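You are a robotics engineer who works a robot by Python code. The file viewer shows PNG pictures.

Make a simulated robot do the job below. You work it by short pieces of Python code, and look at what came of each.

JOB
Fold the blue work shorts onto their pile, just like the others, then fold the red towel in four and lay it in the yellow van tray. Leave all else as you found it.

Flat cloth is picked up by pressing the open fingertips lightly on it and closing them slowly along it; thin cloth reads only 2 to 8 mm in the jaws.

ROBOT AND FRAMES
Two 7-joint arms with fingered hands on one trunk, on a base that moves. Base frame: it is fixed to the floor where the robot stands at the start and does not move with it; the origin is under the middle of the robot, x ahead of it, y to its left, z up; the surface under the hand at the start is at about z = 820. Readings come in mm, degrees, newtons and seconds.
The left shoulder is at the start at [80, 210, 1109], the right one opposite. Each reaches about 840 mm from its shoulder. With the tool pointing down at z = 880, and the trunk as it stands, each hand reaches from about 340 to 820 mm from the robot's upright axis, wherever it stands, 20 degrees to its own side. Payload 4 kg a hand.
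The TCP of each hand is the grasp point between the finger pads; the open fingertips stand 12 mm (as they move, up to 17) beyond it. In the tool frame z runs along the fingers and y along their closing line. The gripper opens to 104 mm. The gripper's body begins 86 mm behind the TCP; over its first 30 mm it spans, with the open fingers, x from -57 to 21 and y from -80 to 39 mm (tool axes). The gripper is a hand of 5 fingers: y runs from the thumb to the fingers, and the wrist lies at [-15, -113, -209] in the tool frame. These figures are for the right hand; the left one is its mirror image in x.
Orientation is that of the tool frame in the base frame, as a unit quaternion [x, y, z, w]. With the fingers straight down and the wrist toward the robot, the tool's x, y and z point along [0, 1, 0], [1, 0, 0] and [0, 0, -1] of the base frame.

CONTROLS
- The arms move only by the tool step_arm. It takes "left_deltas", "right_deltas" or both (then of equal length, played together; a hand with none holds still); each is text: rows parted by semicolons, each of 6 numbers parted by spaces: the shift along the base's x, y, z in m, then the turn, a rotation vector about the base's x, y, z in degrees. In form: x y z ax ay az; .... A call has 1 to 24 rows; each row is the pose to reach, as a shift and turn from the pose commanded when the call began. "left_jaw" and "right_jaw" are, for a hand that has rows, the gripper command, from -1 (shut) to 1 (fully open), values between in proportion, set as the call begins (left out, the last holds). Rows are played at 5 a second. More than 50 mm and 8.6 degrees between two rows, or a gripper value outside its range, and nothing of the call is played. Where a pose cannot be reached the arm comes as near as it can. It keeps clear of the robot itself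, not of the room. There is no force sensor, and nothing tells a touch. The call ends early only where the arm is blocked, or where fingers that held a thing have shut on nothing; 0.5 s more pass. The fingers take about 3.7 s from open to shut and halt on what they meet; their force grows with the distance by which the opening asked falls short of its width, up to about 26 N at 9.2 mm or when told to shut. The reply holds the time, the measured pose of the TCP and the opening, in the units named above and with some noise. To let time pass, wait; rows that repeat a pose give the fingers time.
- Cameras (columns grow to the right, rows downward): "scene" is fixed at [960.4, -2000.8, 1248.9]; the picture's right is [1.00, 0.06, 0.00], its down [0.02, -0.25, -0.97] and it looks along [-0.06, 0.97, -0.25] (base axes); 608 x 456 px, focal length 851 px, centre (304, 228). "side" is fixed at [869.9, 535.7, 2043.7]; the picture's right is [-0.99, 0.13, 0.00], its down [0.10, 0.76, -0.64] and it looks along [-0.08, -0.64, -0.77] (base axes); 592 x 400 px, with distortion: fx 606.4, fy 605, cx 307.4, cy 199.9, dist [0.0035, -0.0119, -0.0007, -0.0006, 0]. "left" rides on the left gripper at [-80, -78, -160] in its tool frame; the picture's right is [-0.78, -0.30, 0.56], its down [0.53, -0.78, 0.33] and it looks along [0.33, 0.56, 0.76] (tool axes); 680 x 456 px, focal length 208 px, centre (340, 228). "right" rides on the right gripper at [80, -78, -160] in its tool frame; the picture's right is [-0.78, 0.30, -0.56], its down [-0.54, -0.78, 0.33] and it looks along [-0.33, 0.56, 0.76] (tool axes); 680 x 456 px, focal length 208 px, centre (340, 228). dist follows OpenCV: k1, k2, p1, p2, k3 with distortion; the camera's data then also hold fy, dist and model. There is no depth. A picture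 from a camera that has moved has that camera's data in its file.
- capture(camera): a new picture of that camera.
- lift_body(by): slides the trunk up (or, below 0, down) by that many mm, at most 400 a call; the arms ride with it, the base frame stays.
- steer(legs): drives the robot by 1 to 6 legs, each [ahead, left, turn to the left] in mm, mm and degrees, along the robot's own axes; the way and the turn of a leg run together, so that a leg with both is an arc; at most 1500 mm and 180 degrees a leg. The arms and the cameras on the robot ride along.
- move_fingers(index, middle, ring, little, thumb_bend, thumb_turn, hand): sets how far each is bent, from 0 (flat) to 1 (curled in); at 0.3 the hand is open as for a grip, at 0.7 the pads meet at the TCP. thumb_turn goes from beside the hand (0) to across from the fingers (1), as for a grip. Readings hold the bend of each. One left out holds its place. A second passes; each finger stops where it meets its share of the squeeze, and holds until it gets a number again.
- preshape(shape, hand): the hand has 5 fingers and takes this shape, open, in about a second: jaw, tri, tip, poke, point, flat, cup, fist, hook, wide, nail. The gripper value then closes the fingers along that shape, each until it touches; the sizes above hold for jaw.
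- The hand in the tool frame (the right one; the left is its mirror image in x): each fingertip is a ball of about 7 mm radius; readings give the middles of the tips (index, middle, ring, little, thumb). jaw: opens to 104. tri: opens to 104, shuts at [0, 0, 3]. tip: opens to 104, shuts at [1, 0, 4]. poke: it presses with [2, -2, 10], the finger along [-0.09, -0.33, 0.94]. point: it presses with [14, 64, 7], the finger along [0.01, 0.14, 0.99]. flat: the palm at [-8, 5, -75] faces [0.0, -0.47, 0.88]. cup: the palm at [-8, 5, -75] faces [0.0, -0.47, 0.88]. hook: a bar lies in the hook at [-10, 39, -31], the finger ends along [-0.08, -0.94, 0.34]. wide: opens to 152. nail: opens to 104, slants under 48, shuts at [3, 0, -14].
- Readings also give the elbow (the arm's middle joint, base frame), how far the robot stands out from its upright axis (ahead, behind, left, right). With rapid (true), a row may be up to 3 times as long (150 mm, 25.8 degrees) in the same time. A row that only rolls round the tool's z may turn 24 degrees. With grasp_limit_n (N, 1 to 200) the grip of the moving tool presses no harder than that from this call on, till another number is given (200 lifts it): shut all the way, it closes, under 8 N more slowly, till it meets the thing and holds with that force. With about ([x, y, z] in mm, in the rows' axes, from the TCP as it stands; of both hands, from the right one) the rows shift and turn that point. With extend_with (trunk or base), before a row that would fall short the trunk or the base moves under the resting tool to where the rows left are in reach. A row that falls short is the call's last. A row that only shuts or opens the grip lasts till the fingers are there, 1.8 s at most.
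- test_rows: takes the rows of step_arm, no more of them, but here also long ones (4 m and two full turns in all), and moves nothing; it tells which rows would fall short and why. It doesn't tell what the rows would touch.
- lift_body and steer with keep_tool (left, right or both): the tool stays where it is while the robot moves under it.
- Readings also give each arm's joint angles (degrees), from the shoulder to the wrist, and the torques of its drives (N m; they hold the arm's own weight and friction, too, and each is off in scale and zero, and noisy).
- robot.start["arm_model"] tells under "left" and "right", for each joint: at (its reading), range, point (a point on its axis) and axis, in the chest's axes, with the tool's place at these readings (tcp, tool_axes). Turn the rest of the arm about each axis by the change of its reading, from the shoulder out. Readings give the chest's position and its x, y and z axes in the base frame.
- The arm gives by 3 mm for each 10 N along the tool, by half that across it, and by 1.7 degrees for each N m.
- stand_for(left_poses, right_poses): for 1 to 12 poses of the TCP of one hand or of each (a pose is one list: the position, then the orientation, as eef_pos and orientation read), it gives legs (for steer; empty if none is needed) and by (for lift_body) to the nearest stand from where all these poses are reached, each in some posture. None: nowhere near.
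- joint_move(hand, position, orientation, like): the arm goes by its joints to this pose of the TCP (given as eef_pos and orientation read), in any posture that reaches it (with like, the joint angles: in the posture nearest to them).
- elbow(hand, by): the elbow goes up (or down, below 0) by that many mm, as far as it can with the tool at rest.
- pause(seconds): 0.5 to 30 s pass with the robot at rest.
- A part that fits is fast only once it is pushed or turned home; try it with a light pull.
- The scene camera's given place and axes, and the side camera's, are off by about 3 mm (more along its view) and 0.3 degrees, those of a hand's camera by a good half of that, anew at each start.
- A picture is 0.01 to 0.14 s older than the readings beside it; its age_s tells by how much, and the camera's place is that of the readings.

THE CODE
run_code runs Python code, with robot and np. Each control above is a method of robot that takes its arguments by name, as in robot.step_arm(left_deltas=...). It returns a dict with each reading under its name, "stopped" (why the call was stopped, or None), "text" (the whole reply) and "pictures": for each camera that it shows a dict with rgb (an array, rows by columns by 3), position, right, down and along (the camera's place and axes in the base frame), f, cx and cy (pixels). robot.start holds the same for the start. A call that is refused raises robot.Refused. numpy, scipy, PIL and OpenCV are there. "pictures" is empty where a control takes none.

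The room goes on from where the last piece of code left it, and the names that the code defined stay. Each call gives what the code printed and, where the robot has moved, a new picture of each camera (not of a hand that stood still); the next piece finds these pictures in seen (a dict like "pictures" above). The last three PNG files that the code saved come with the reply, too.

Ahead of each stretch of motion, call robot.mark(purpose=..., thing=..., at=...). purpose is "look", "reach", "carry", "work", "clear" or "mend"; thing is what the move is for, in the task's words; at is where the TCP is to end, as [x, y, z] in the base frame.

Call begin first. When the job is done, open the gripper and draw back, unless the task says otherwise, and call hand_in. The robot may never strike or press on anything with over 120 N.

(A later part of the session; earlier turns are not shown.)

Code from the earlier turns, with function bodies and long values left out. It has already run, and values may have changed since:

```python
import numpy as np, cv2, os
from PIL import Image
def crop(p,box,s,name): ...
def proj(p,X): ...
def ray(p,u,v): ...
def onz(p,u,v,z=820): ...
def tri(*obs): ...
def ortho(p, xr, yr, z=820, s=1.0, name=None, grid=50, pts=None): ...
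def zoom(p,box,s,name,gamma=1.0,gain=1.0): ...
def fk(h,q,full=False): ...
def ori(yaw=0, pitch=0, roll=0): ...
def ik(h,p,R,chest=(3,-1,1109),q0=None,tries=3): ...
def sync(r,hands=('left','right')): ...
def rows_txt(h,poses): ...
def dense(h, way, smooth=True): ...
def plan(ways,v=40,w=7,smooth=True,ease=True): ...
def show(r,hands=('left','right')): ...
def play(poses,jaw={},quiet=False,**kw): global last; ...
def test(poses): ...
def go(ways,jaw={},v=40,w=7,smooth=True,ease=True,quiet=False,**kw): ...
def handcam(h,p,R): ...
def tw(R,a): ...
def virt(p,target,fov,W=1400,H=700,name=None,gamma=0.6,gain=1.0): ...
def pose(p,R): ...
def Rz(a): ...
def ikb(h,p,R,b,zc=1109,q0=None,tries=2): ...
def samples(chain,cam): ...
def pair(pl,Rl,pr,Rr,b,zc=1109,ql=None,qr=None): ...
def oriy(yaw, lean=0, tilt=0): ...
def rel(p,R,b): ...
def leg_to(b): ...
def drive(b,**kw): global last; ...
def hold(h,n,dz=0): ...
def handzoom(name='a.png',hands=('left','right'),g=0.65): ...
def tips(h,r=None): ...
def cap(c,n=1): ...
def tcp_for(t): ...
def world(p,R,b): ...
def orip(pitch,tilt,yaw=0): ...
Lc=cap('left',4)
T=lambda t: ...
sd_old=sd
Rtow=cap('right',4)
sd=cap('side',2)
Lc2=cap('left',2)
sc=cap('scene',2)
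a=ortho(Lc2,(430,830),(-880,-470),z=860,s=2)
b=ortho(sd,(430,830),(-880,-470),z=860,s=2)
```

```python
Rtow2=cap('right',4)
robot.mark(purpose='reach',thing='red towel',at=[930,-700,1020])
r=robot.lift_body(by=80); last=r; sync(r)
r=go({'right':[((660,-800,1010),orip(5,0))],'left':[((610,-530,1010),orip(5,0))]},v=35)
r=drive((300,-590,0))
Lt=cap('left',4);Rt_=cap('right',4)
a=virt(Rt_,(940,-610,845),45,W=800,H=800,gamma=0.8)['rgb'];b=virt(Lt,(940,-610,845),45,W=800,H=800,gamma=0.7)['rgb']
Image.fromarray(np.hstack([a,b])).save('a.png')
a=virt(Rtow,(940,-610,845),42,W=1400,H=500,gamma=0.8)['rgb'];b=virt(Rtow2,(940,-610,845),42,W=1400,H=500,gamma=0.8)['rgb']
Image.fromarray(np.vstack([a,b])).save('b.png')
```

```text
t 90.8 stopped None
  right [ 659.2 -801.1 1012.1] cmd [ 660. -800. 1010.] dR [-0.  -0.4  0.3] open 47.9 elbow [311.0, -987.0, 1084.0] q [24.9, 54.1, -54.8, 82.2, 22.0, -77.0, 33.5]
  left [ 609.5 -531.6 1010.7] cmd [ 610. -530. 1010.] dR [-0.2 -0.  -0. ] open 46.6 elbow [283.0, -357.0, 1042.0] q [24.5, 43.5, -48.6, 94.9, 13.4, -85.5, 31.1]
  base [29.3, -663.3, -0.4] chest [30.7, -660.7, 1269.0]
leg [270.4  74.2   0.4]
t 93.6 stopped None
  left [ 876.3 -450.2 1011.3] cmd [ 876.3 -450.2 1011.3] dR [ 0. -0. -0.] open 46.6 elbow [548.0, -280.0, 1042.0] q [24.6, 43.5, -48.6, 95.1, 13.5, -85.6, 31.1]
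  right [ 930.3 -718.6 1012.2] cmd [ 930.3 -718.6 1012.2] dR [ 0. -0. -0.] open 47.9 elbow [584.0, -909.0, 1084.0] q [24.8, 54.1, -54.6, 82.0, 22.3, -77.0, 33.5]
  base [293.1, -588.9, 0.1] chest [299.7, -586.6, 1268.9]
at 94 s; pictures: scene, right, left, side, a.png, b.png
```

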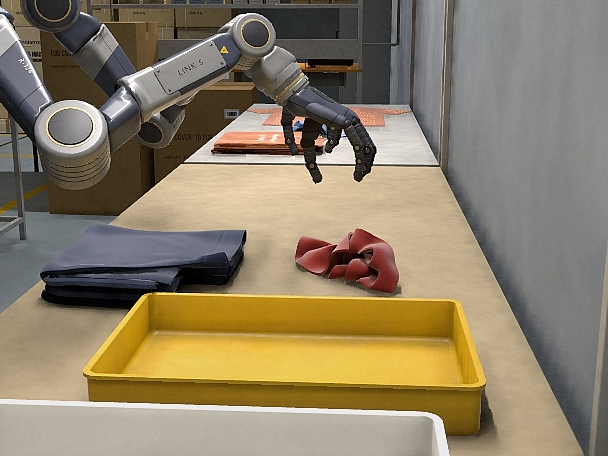

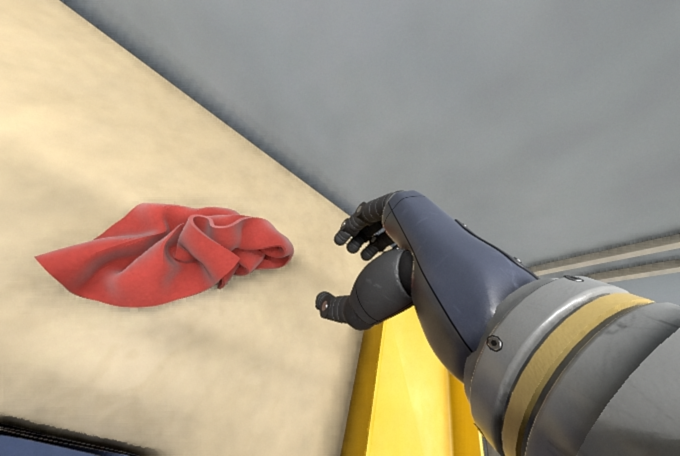

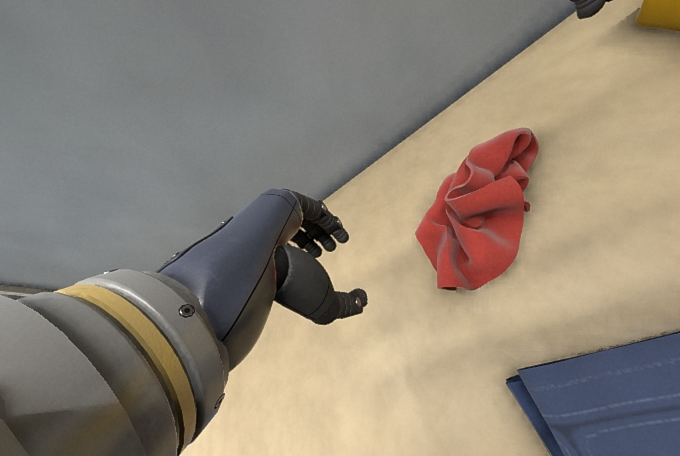

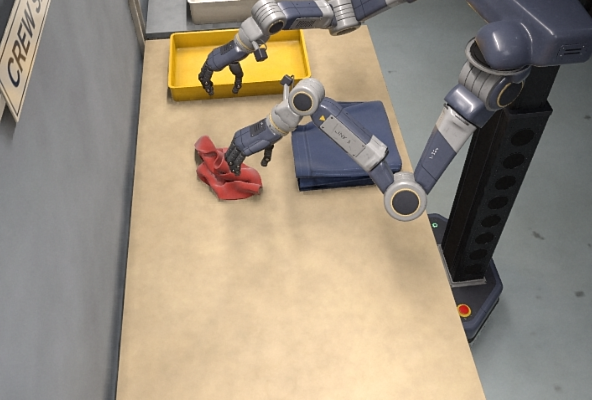

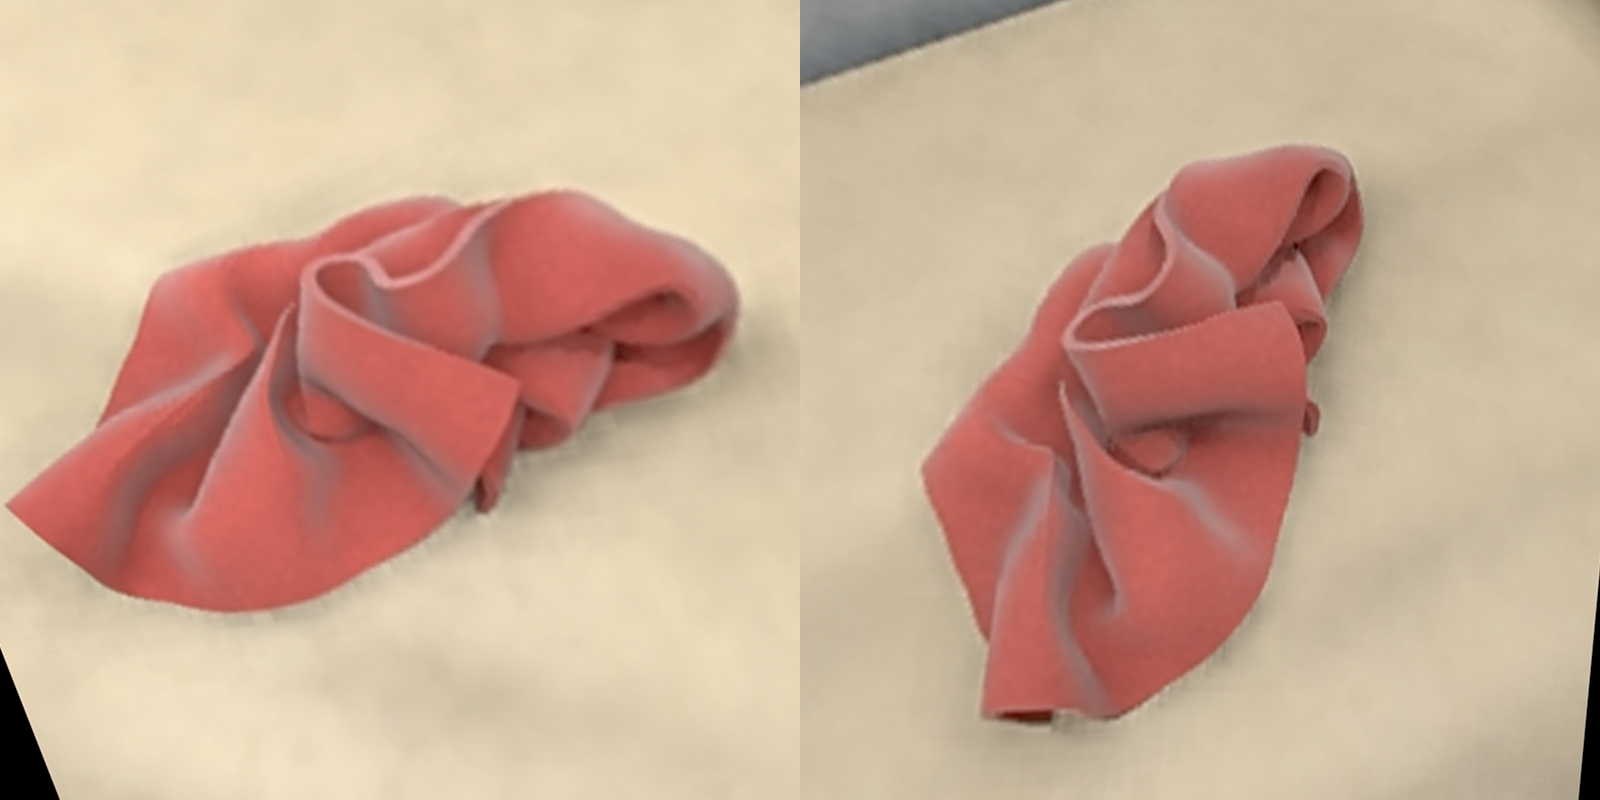

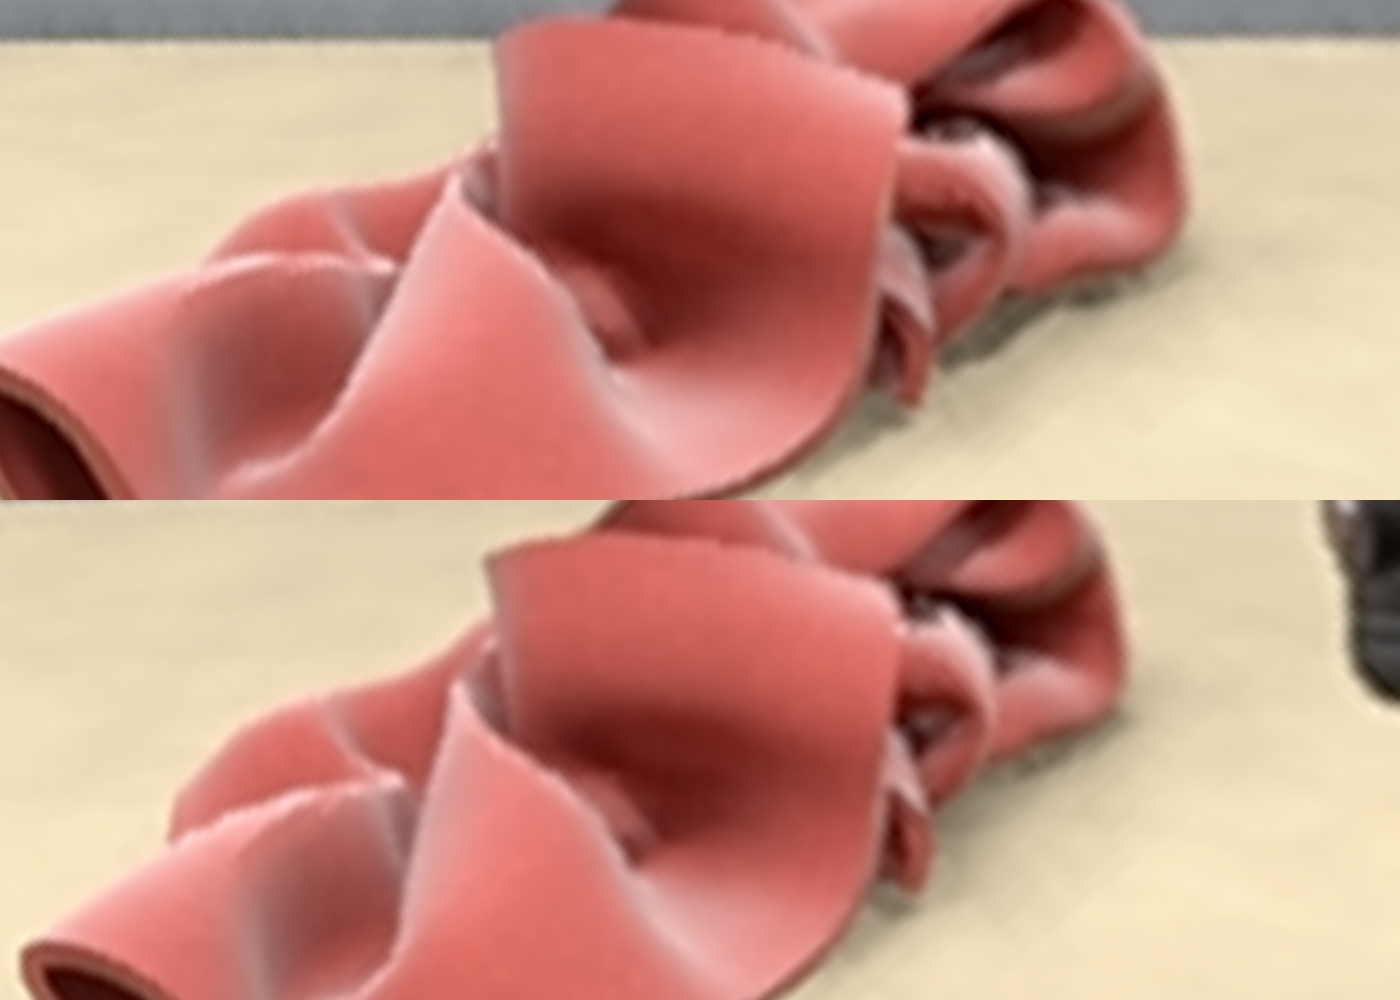

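```python
vR=virt(Rt_,(940,-610,845),45,W=800,H=800);vL=virt(Lt,(940,-610,845),45,W=800,H=800)
vA=virt(Rtow,(940,-610,845),42,W=1400,H=500);vB=virt(Rtow2,(940,-610,845),42,W=1400,H=500)
sc=cap('scene',3)
print('C1',tri((vR,520,380),(vL,485,302),(vA,905,95),(vB,900,100),(sc,285+762/12,220+362/12)))
print('C1 two',tri((vR,520,380),(vL,485,302)))
print('loop',tri((vR,303,275),(vL,266,345),(vA,497,40),(vB,487,58)))
print('valley',tri((vR,400,285),(vL,340,297)))
print('peak',tri((vR,500,203),(vL,362,205)))
print('C2',tri((vR,160,278),(vL,122,468)))
print('small',tri((vR,485,512),(vL,510,435),(vA,910,405)))
print('behind',tri((vR,612,345),(vL,497,255)))
print('behind2',tri((vR,490,350),(vL,438,297)))
a=ortho(Rt_,(840,1040),(-760,-480),z=865,s=3,grid=20);b=ortho(Lt,(840,1040),(-760,-480),z=865,s=3,grid=20)
Image.fromarray(np.hstack([a,b])).save('a.png')
```

```text
C1 (array([ 948.55105717, -649.22286801,  872.03185892]), [array([4.2, 2. ]), array([0.4, 1.4]), array([2.3, 4.9]), array([-8.7, -2.9]), array([ 0.2, -0.5])])
C1 two (array([ 947.12443157, -647.7300456 ,  875.99244872]), [array([0.1, 0.6]), array([-0.4, -0.3])])
loop (array([ 962.18081046, -570.39314066,  879.67436403]), [array([ 0. , -3.3]), array([2.8, 2.3]), array([-1.4,  3. ]), array([-0.4, -3.4])])
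valley (array([ 967.6922415 , -601.51671098,  880.75248183]), [array([-0.8, -4.8]), array([3.3, 3. ])])
peak (array([1003.664805  , -625.90746236,  881.16993904]), [array([0.2, 1.5]), array([-0.9, -1. ])])
C2 (array([ 965.95606273, -507.04472206,  832.88450409]), [array([-0.6, -3.1]), array([2.4, 2.1])])
small (array([ 915.94634413, -648.05896095,  823.60715771]), [array([-2.6, -3.7]), array([3.9, 0.4]), array([0. , 1.7])])
behind (array([ 982.21319371, -676.48286816,  844.26331053]), [array([-0.2, -1.5]), array([1. , 0.9])])
behind2 (array([ 957.10748624, -635.27908668,  872.6916377 ]), [array([-0.6, -3.9]), array([2.7, 2.3])])
at 94 s; pictures: a.png
```

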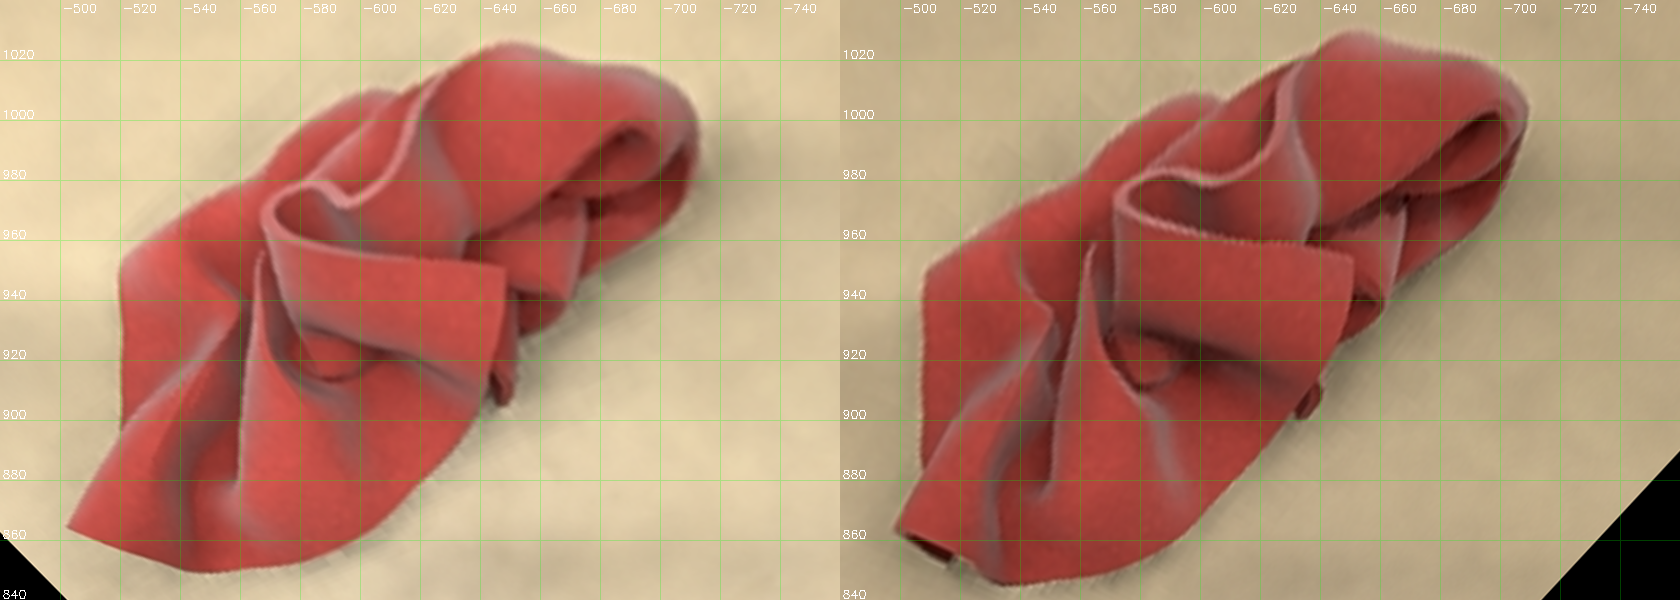

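```python
for y in(-650,-665): 
    d=ray(sc,285+850/12,220+470/12); print(sc['position']+d*(y-sc['position'][1])/d[1])
Rg=ori(-40)
robot.mark(purpose='reach',thing='corner of the red towel',at=[938,-640,865])
r=go({'right':[((938,-650,940),ori(-30)),((938,-640,895),Rg)],'left':[((870,-370,1015),None),((860,-320,1020),ori(0))]},v=30,w=7)
print(tips('right').round())
Rc=cap('right',3)
im=zoom(Rc,(200,150,420,370),5,None,0.8)
for X in [(948,-649,873)]+list(tips('right')-[0,0,30]):
    u,v=proj(Rc,X)[0]; cv2.circle(im,(int((u-200)*5),int((v-150)*5)),8,(0,255,0),2)
Image.fromarray(im).save('a.png')
sc=cap('scene',2); zoom(sc,(285,180,410,300),8,'b.png',0.7)
```

```text
[ 960.43632031 -650.          856.26598226]
[ 960.43591699 -665.          860.62599875]
t 96.4 stopped None
  right [ 938.  -639.6  895.2] cmd [ 938. -640.  895.] dR [-0.4  0.2  0.4] open 47.9 elbow [619.0, -784.0, 1092.0] q [-6.5, 56.3, -50.7, 46.3, 3.3, -84.2, 82.2]
  left [ 859.7 -320.6 1020.1] cmd [ 860. -320. 1020.] dR [-0.  -0.2 -0.2] open 46.6 elbow [517.0, -235.0, 1045.0] q [40.9, 44.6, -42.8, 95.1, 26.9, -88.7, 11.9]
  base [293.1, -588.9, 0.1] chest [299.6, -585.7, 1268.6]
[[ 965. -654.  890.]
 [ 955. -669.  892.]
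 [ 943. -680.  895.]
 [ 935. -694.  908.]
 [ 914. -620.  892.]]
at 96 s; pictures: scene, right, left, side, a.png, b.png
```

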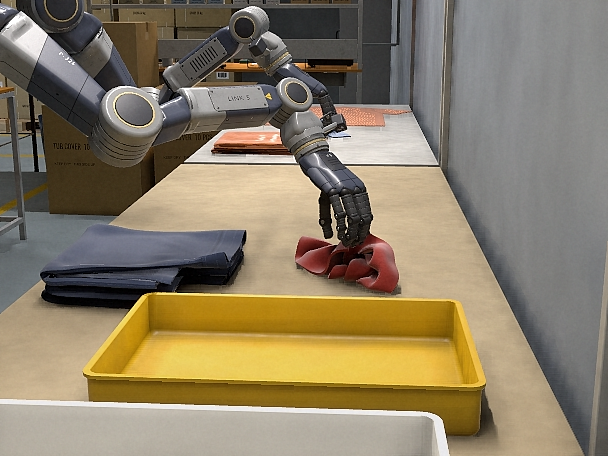

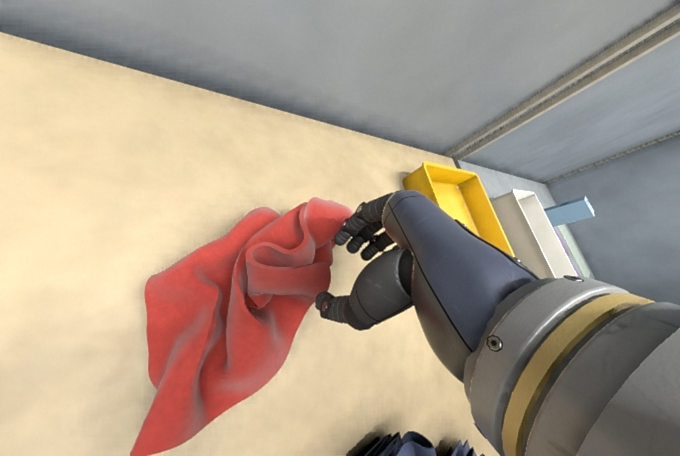

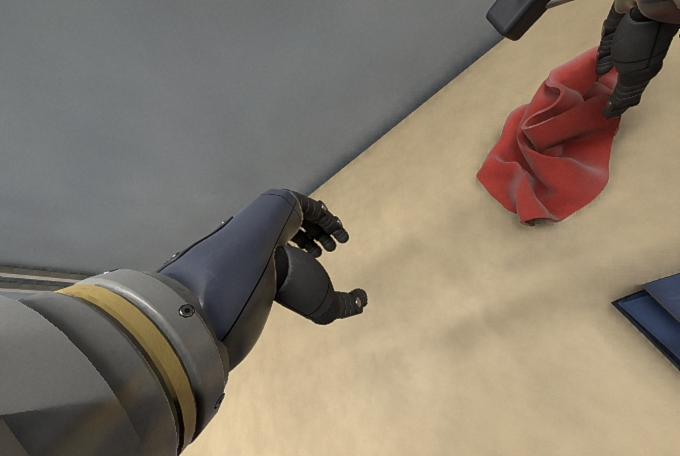

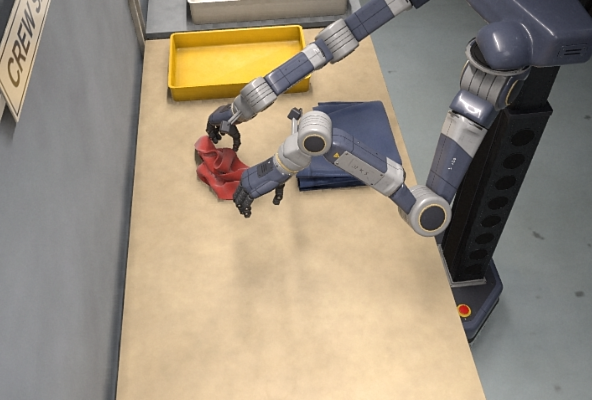

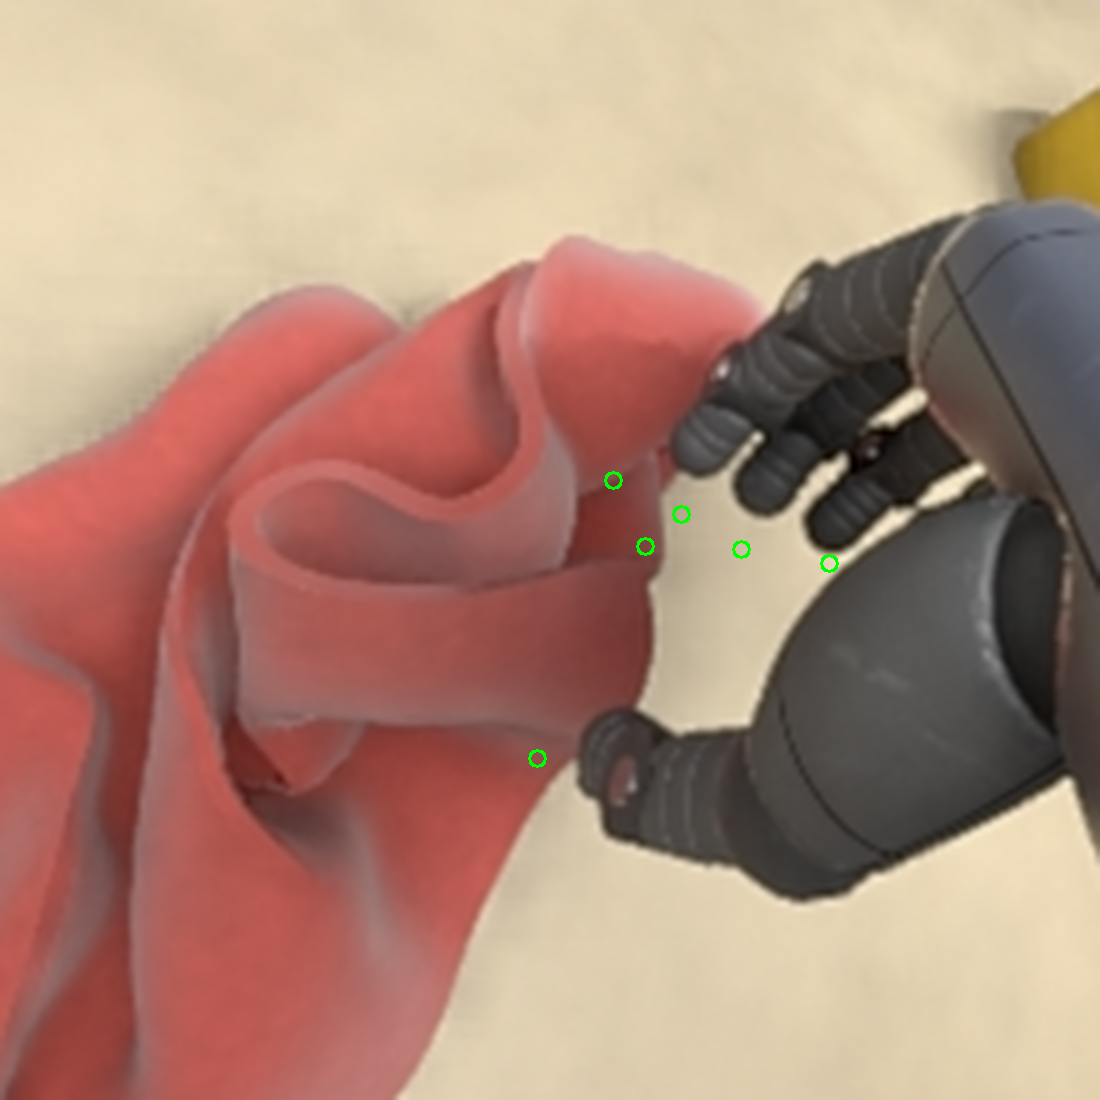

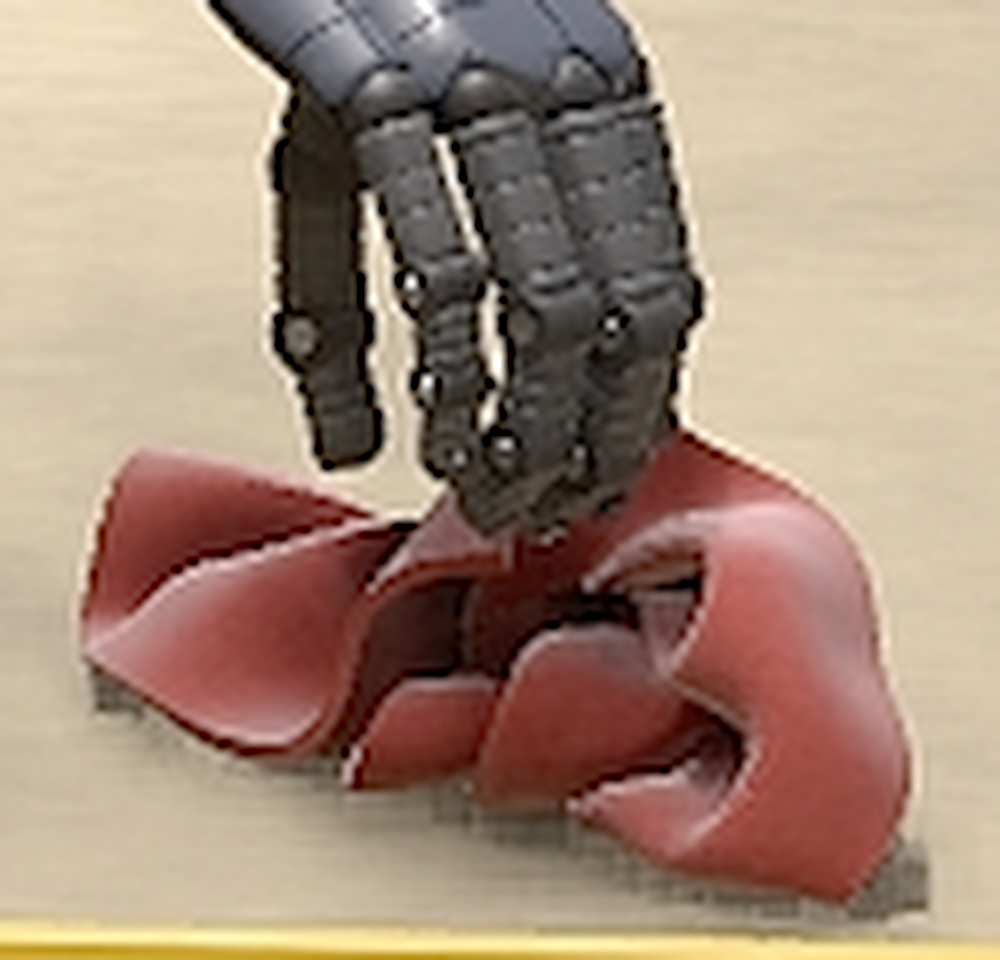

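```python
r=go({'right':[((933,-635,866),Rg)]},v=14)
r=play({'right':hold('right',9)},jaw={'right':-1})
print(r['right_fingertips'])
robot.mark(purpose='carry',thing='red towel, by a corner',at=[900,-600,980])
Rc=cap('right',2);zoom(Rc,(200,150,420,370),5,'b.png',0.8)
r=go({'right':[((915,-620,950),ori(-30))]},v=20)
Rc=cap('right',2);zoom(Rc,(200,150,420,370),5,'a.png',0.8)
```

```text
t 97.6 stopped None
  right [ 932.8 -634.9  866. ] cmd [ 933. -635.  866.] dR [-0.4  0.2 -0.1] open 47.9 elbow [616.0, -779.0, 1087.0] q [-7.7, 55.1, -52.9, 42.8, 3.9, -81.0, 85.5]
  base [293.1, -588.9, 0.1] chest [299.5, -585.6, 1268.2]
t 102.2 stopped None
  right [ 933.  -635.1  866.3] cmd [ 933. -635.  866.] dR [-0.4  0.2 -0.1] open 0.0 elbow [616.0, -779.0, 1087.0] q [-7.7, 55.1, -52.9, 42.9, 3.9, -81.0, 85.5]
  base [293.1, -588.9, 0.1] chest [299.6, -585.5, 1268.2]
[[5.5, 7.0, 5.2], [-12.1, 5.4, 5.4], [-28.2, -0.1, 1.3], [-43.2, 0.9, -11.3], [-1.4, -7.0, 4.0]]
t 103.8 stopped None
  right [ 915.  -620.4  950.5] cmd [ 915. -620.  950.] dR [-0.1  0.1  0. ] open 0.0 elbow [619.0, -802.0, 1091.0] q [-2.2, 56.1, -52.2, 62.0, 5.7, -91.2, 73.8]
  base [293.1, -588.9, 0.1] chest [299.5, -585.7, 1268.2]
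at 104 s; pictures: scene, right, side, b.png, a.png
```

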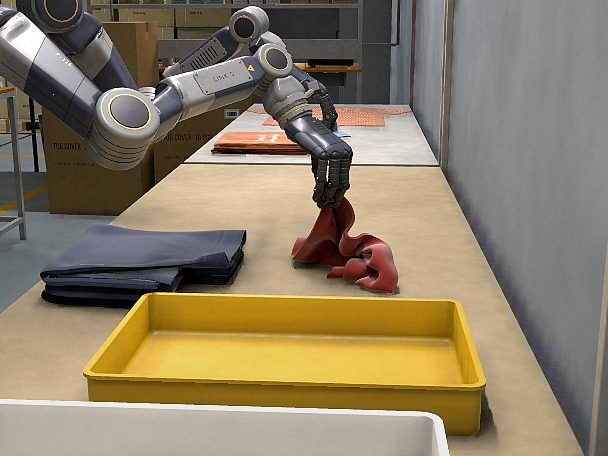

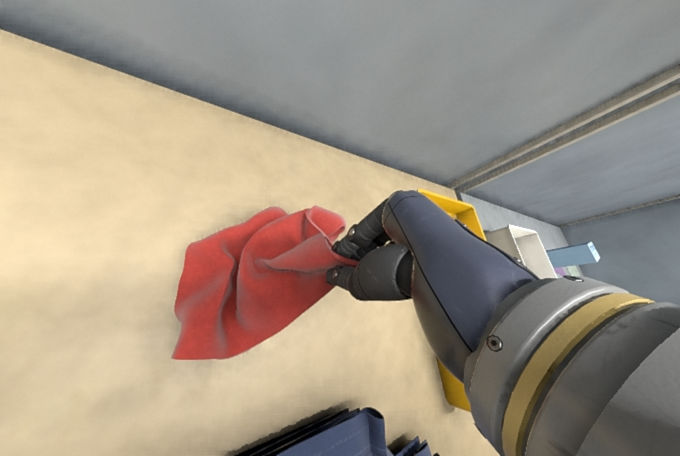

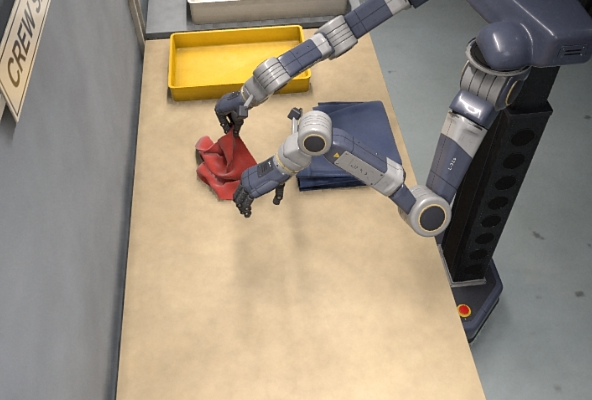

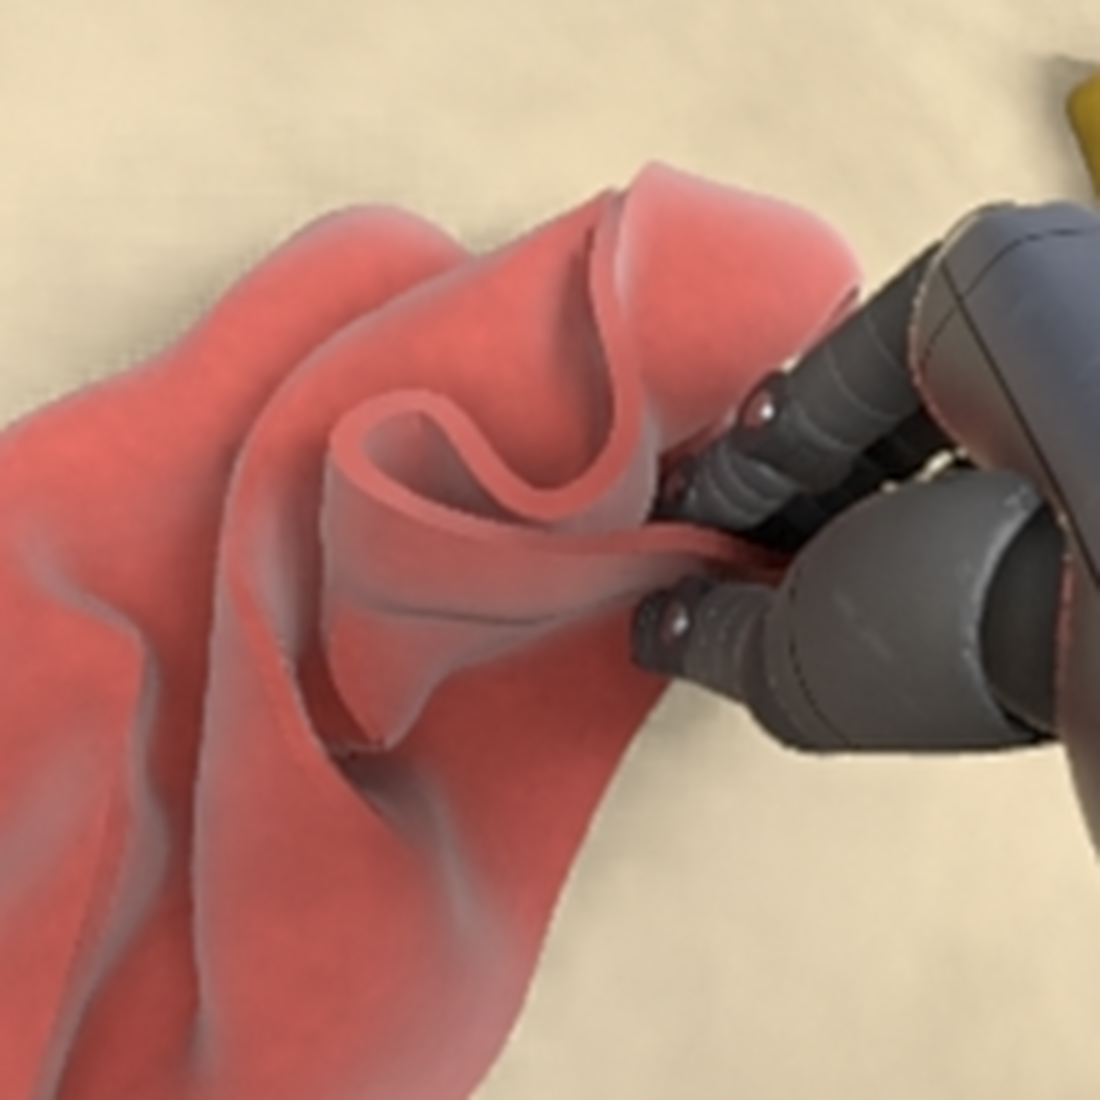

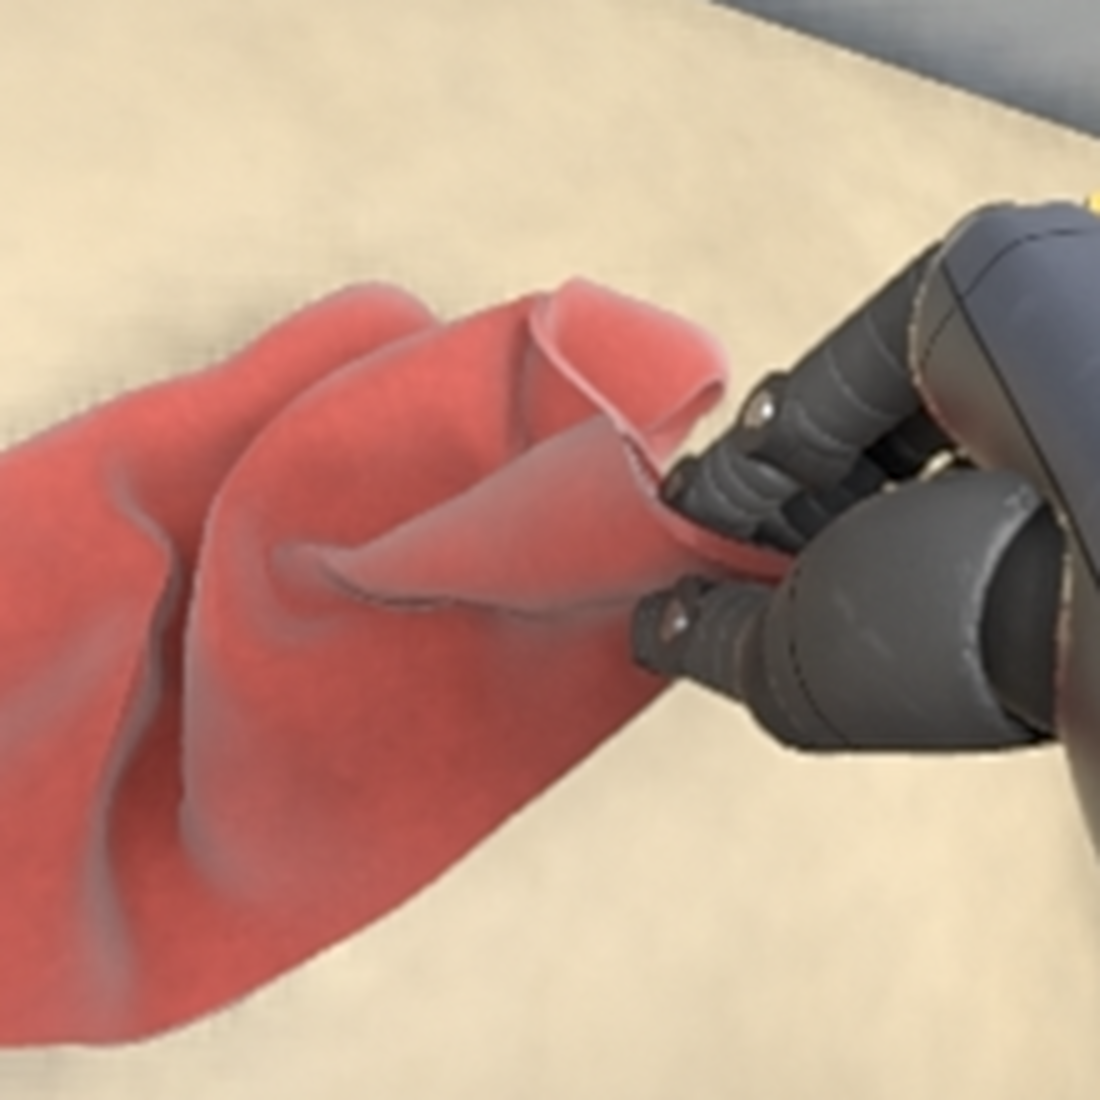

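```python
robot.mark(purpose='carry',thing='red towel, lifted by a corner',at=[905,-580,1330])
pp=plan({'right':[((905,-580,1200),ori(-5,22))]},v=40)
r=play(pp)
r=robot.lift_body(by=130); last=r; sync(r); show(r)
sc=cap('scene',1); zoom(sc,(240,0,440,310),3,'a.png',0.7)
```

```text
t 106.2 stopped None
  right [ 904.6 -579.8 1199.9] cmd [ 905. -580. 1200.] dR [ 0.2  0.3 -0.1] open 0.0 elbow [662.0, -817.0, 1176.0] q [1.1, 74.4, -52.1, 85.8, 10.1, -98.1, 54.3]
  base [293.1, -588.9, 0.1] chest [299.5, -585.6, 1268.7]
t 108.7 stopped None
  left [ 860.  -321.  1149.7] cmd [ 860.  -321.  1149.7] dR [-0. -0.  0.] open 46.6 elbow [516.0, -234.0, 1175.0] q [41.1, 44.6, -43.2, 95.0, 26.9, -88.6, 12.2]
  right [ 905.3 -580.1 1329.2] cmd [ 905.3 -580.1 1329.2] dR [-0. -0.  0.] open 0.0 elbow [662.0, -817.0, 1307.0] q [1.2, 74.4, -52.4, 85.8, 10.3, -98.0, 54.5]
  base [293.1, -588.9, 0.1] chest [299.9, -585.6, 1399.3]
at 110 s; pictures: scene, right, left, side, a.png
```

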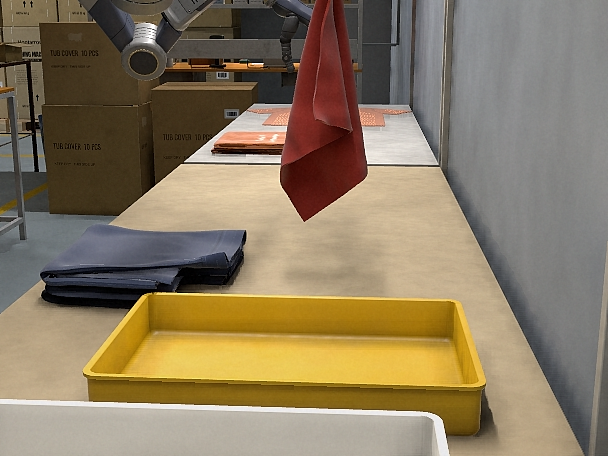

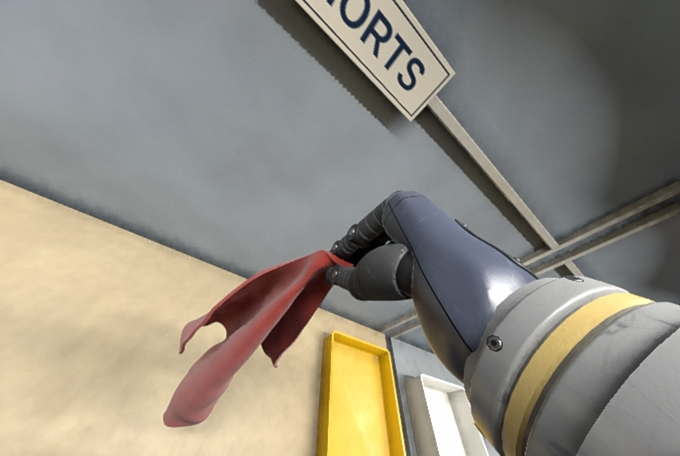

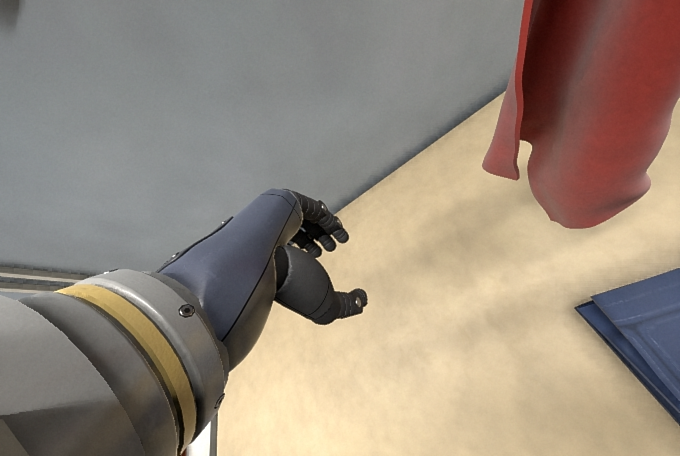

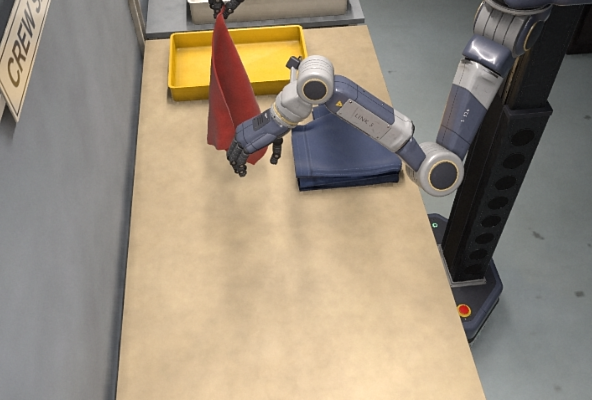

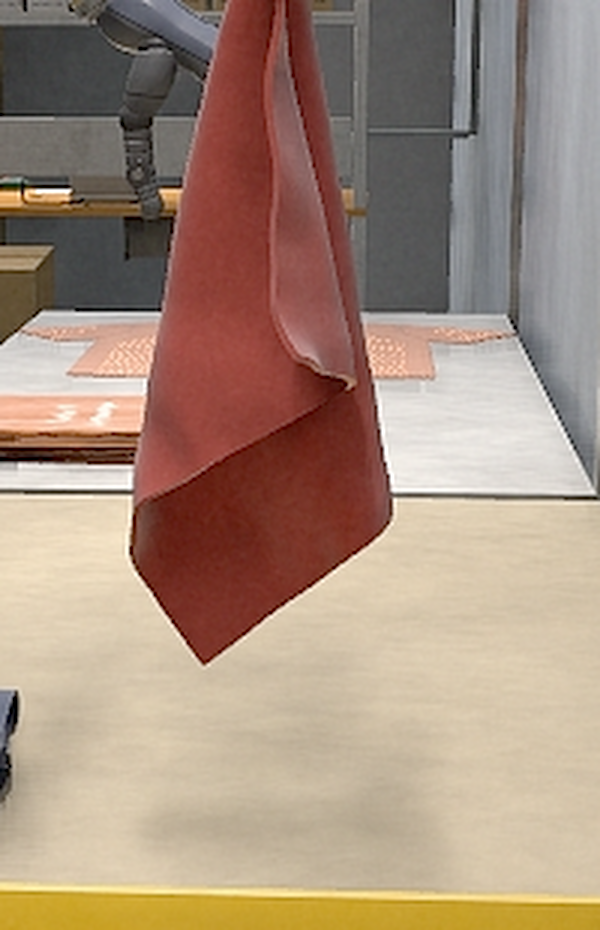

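```python
Lc=cap('left',1);Rc=cap('right',1);sd=cap('side',1);sc=cap('scene',1)
Lc=cap('left',3);Rc=cap('right',3);sd=cap('side',3);sc=cap('scene',3)
a=zoom(Lc,(460,0,680,240),4,None,0.7);b=zoom(Rc,(150,220,370,456),4,None,0.7)
Image.fromarray(np.hstack([a[:944],b])).save('a.png')
a=zoom(sd,(190,0,290,180),5,None,0.7);b=zoom(sc,(260,0,400,225),4,None,0.6)
Image.fromarray(np.hstack([a,b])).save('b.png')
```

```text
at 116 s; pictures: a.png, b.png
```

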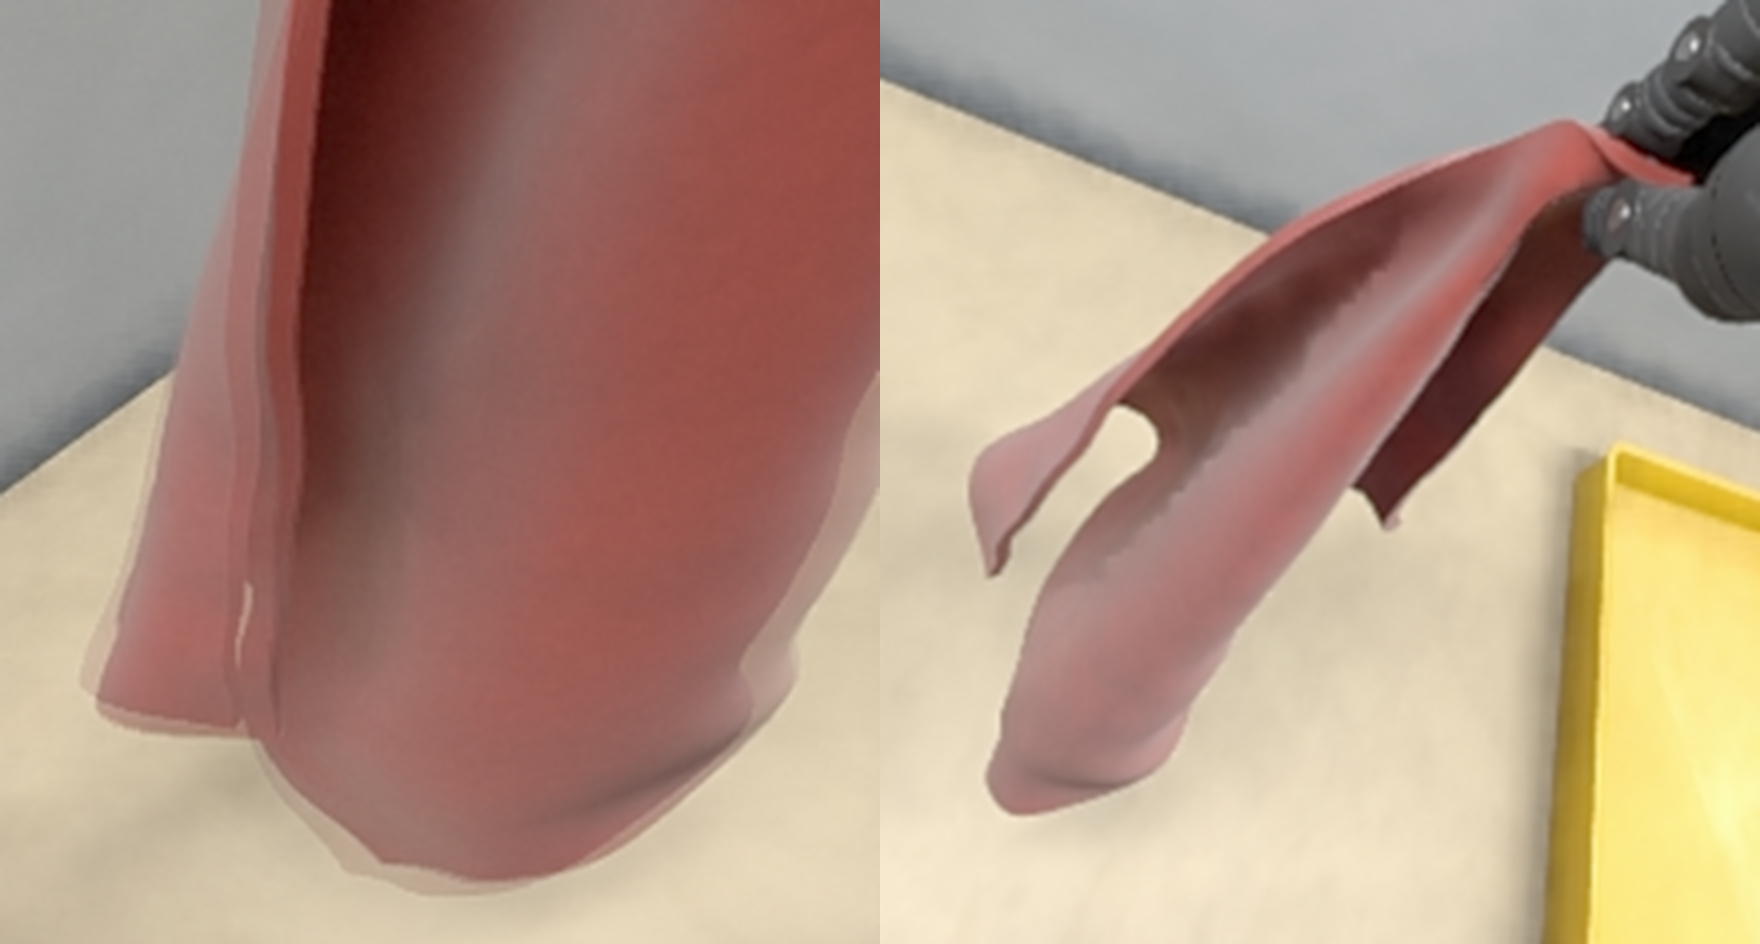

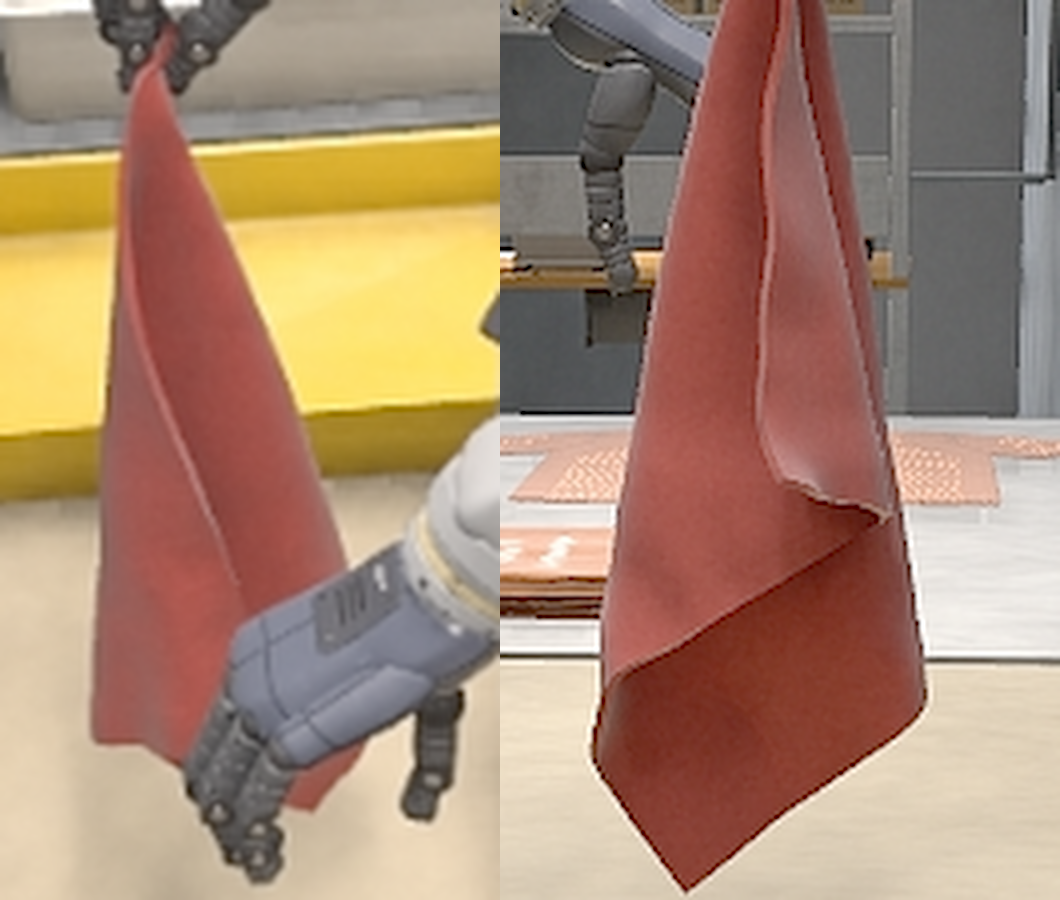

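```python
Lc=cap('left',1);Rc=cap('right',1);sd=cap('side',1);sc=cap('scene',1);Lc2=cap('left',1)
print(np.abs(Lc['rgbf']-Lc2['rgbf'])[100:240,460:680].mean(),np.percentile(np.abs(Lc['rgbf']-Lc2['rgbf'])[100:240,460:680],99.5))
a=zoom(Lc,(460,0,680,240),4,None,0.7);b=zoom(Rc,(150,220,370,456),4,None,0.7)
Image.fromarray(np.hstack([a[:944],b])).save('a.png')
```

```text
1.8997186 6.0
at 116 s; pictures: a.png
```

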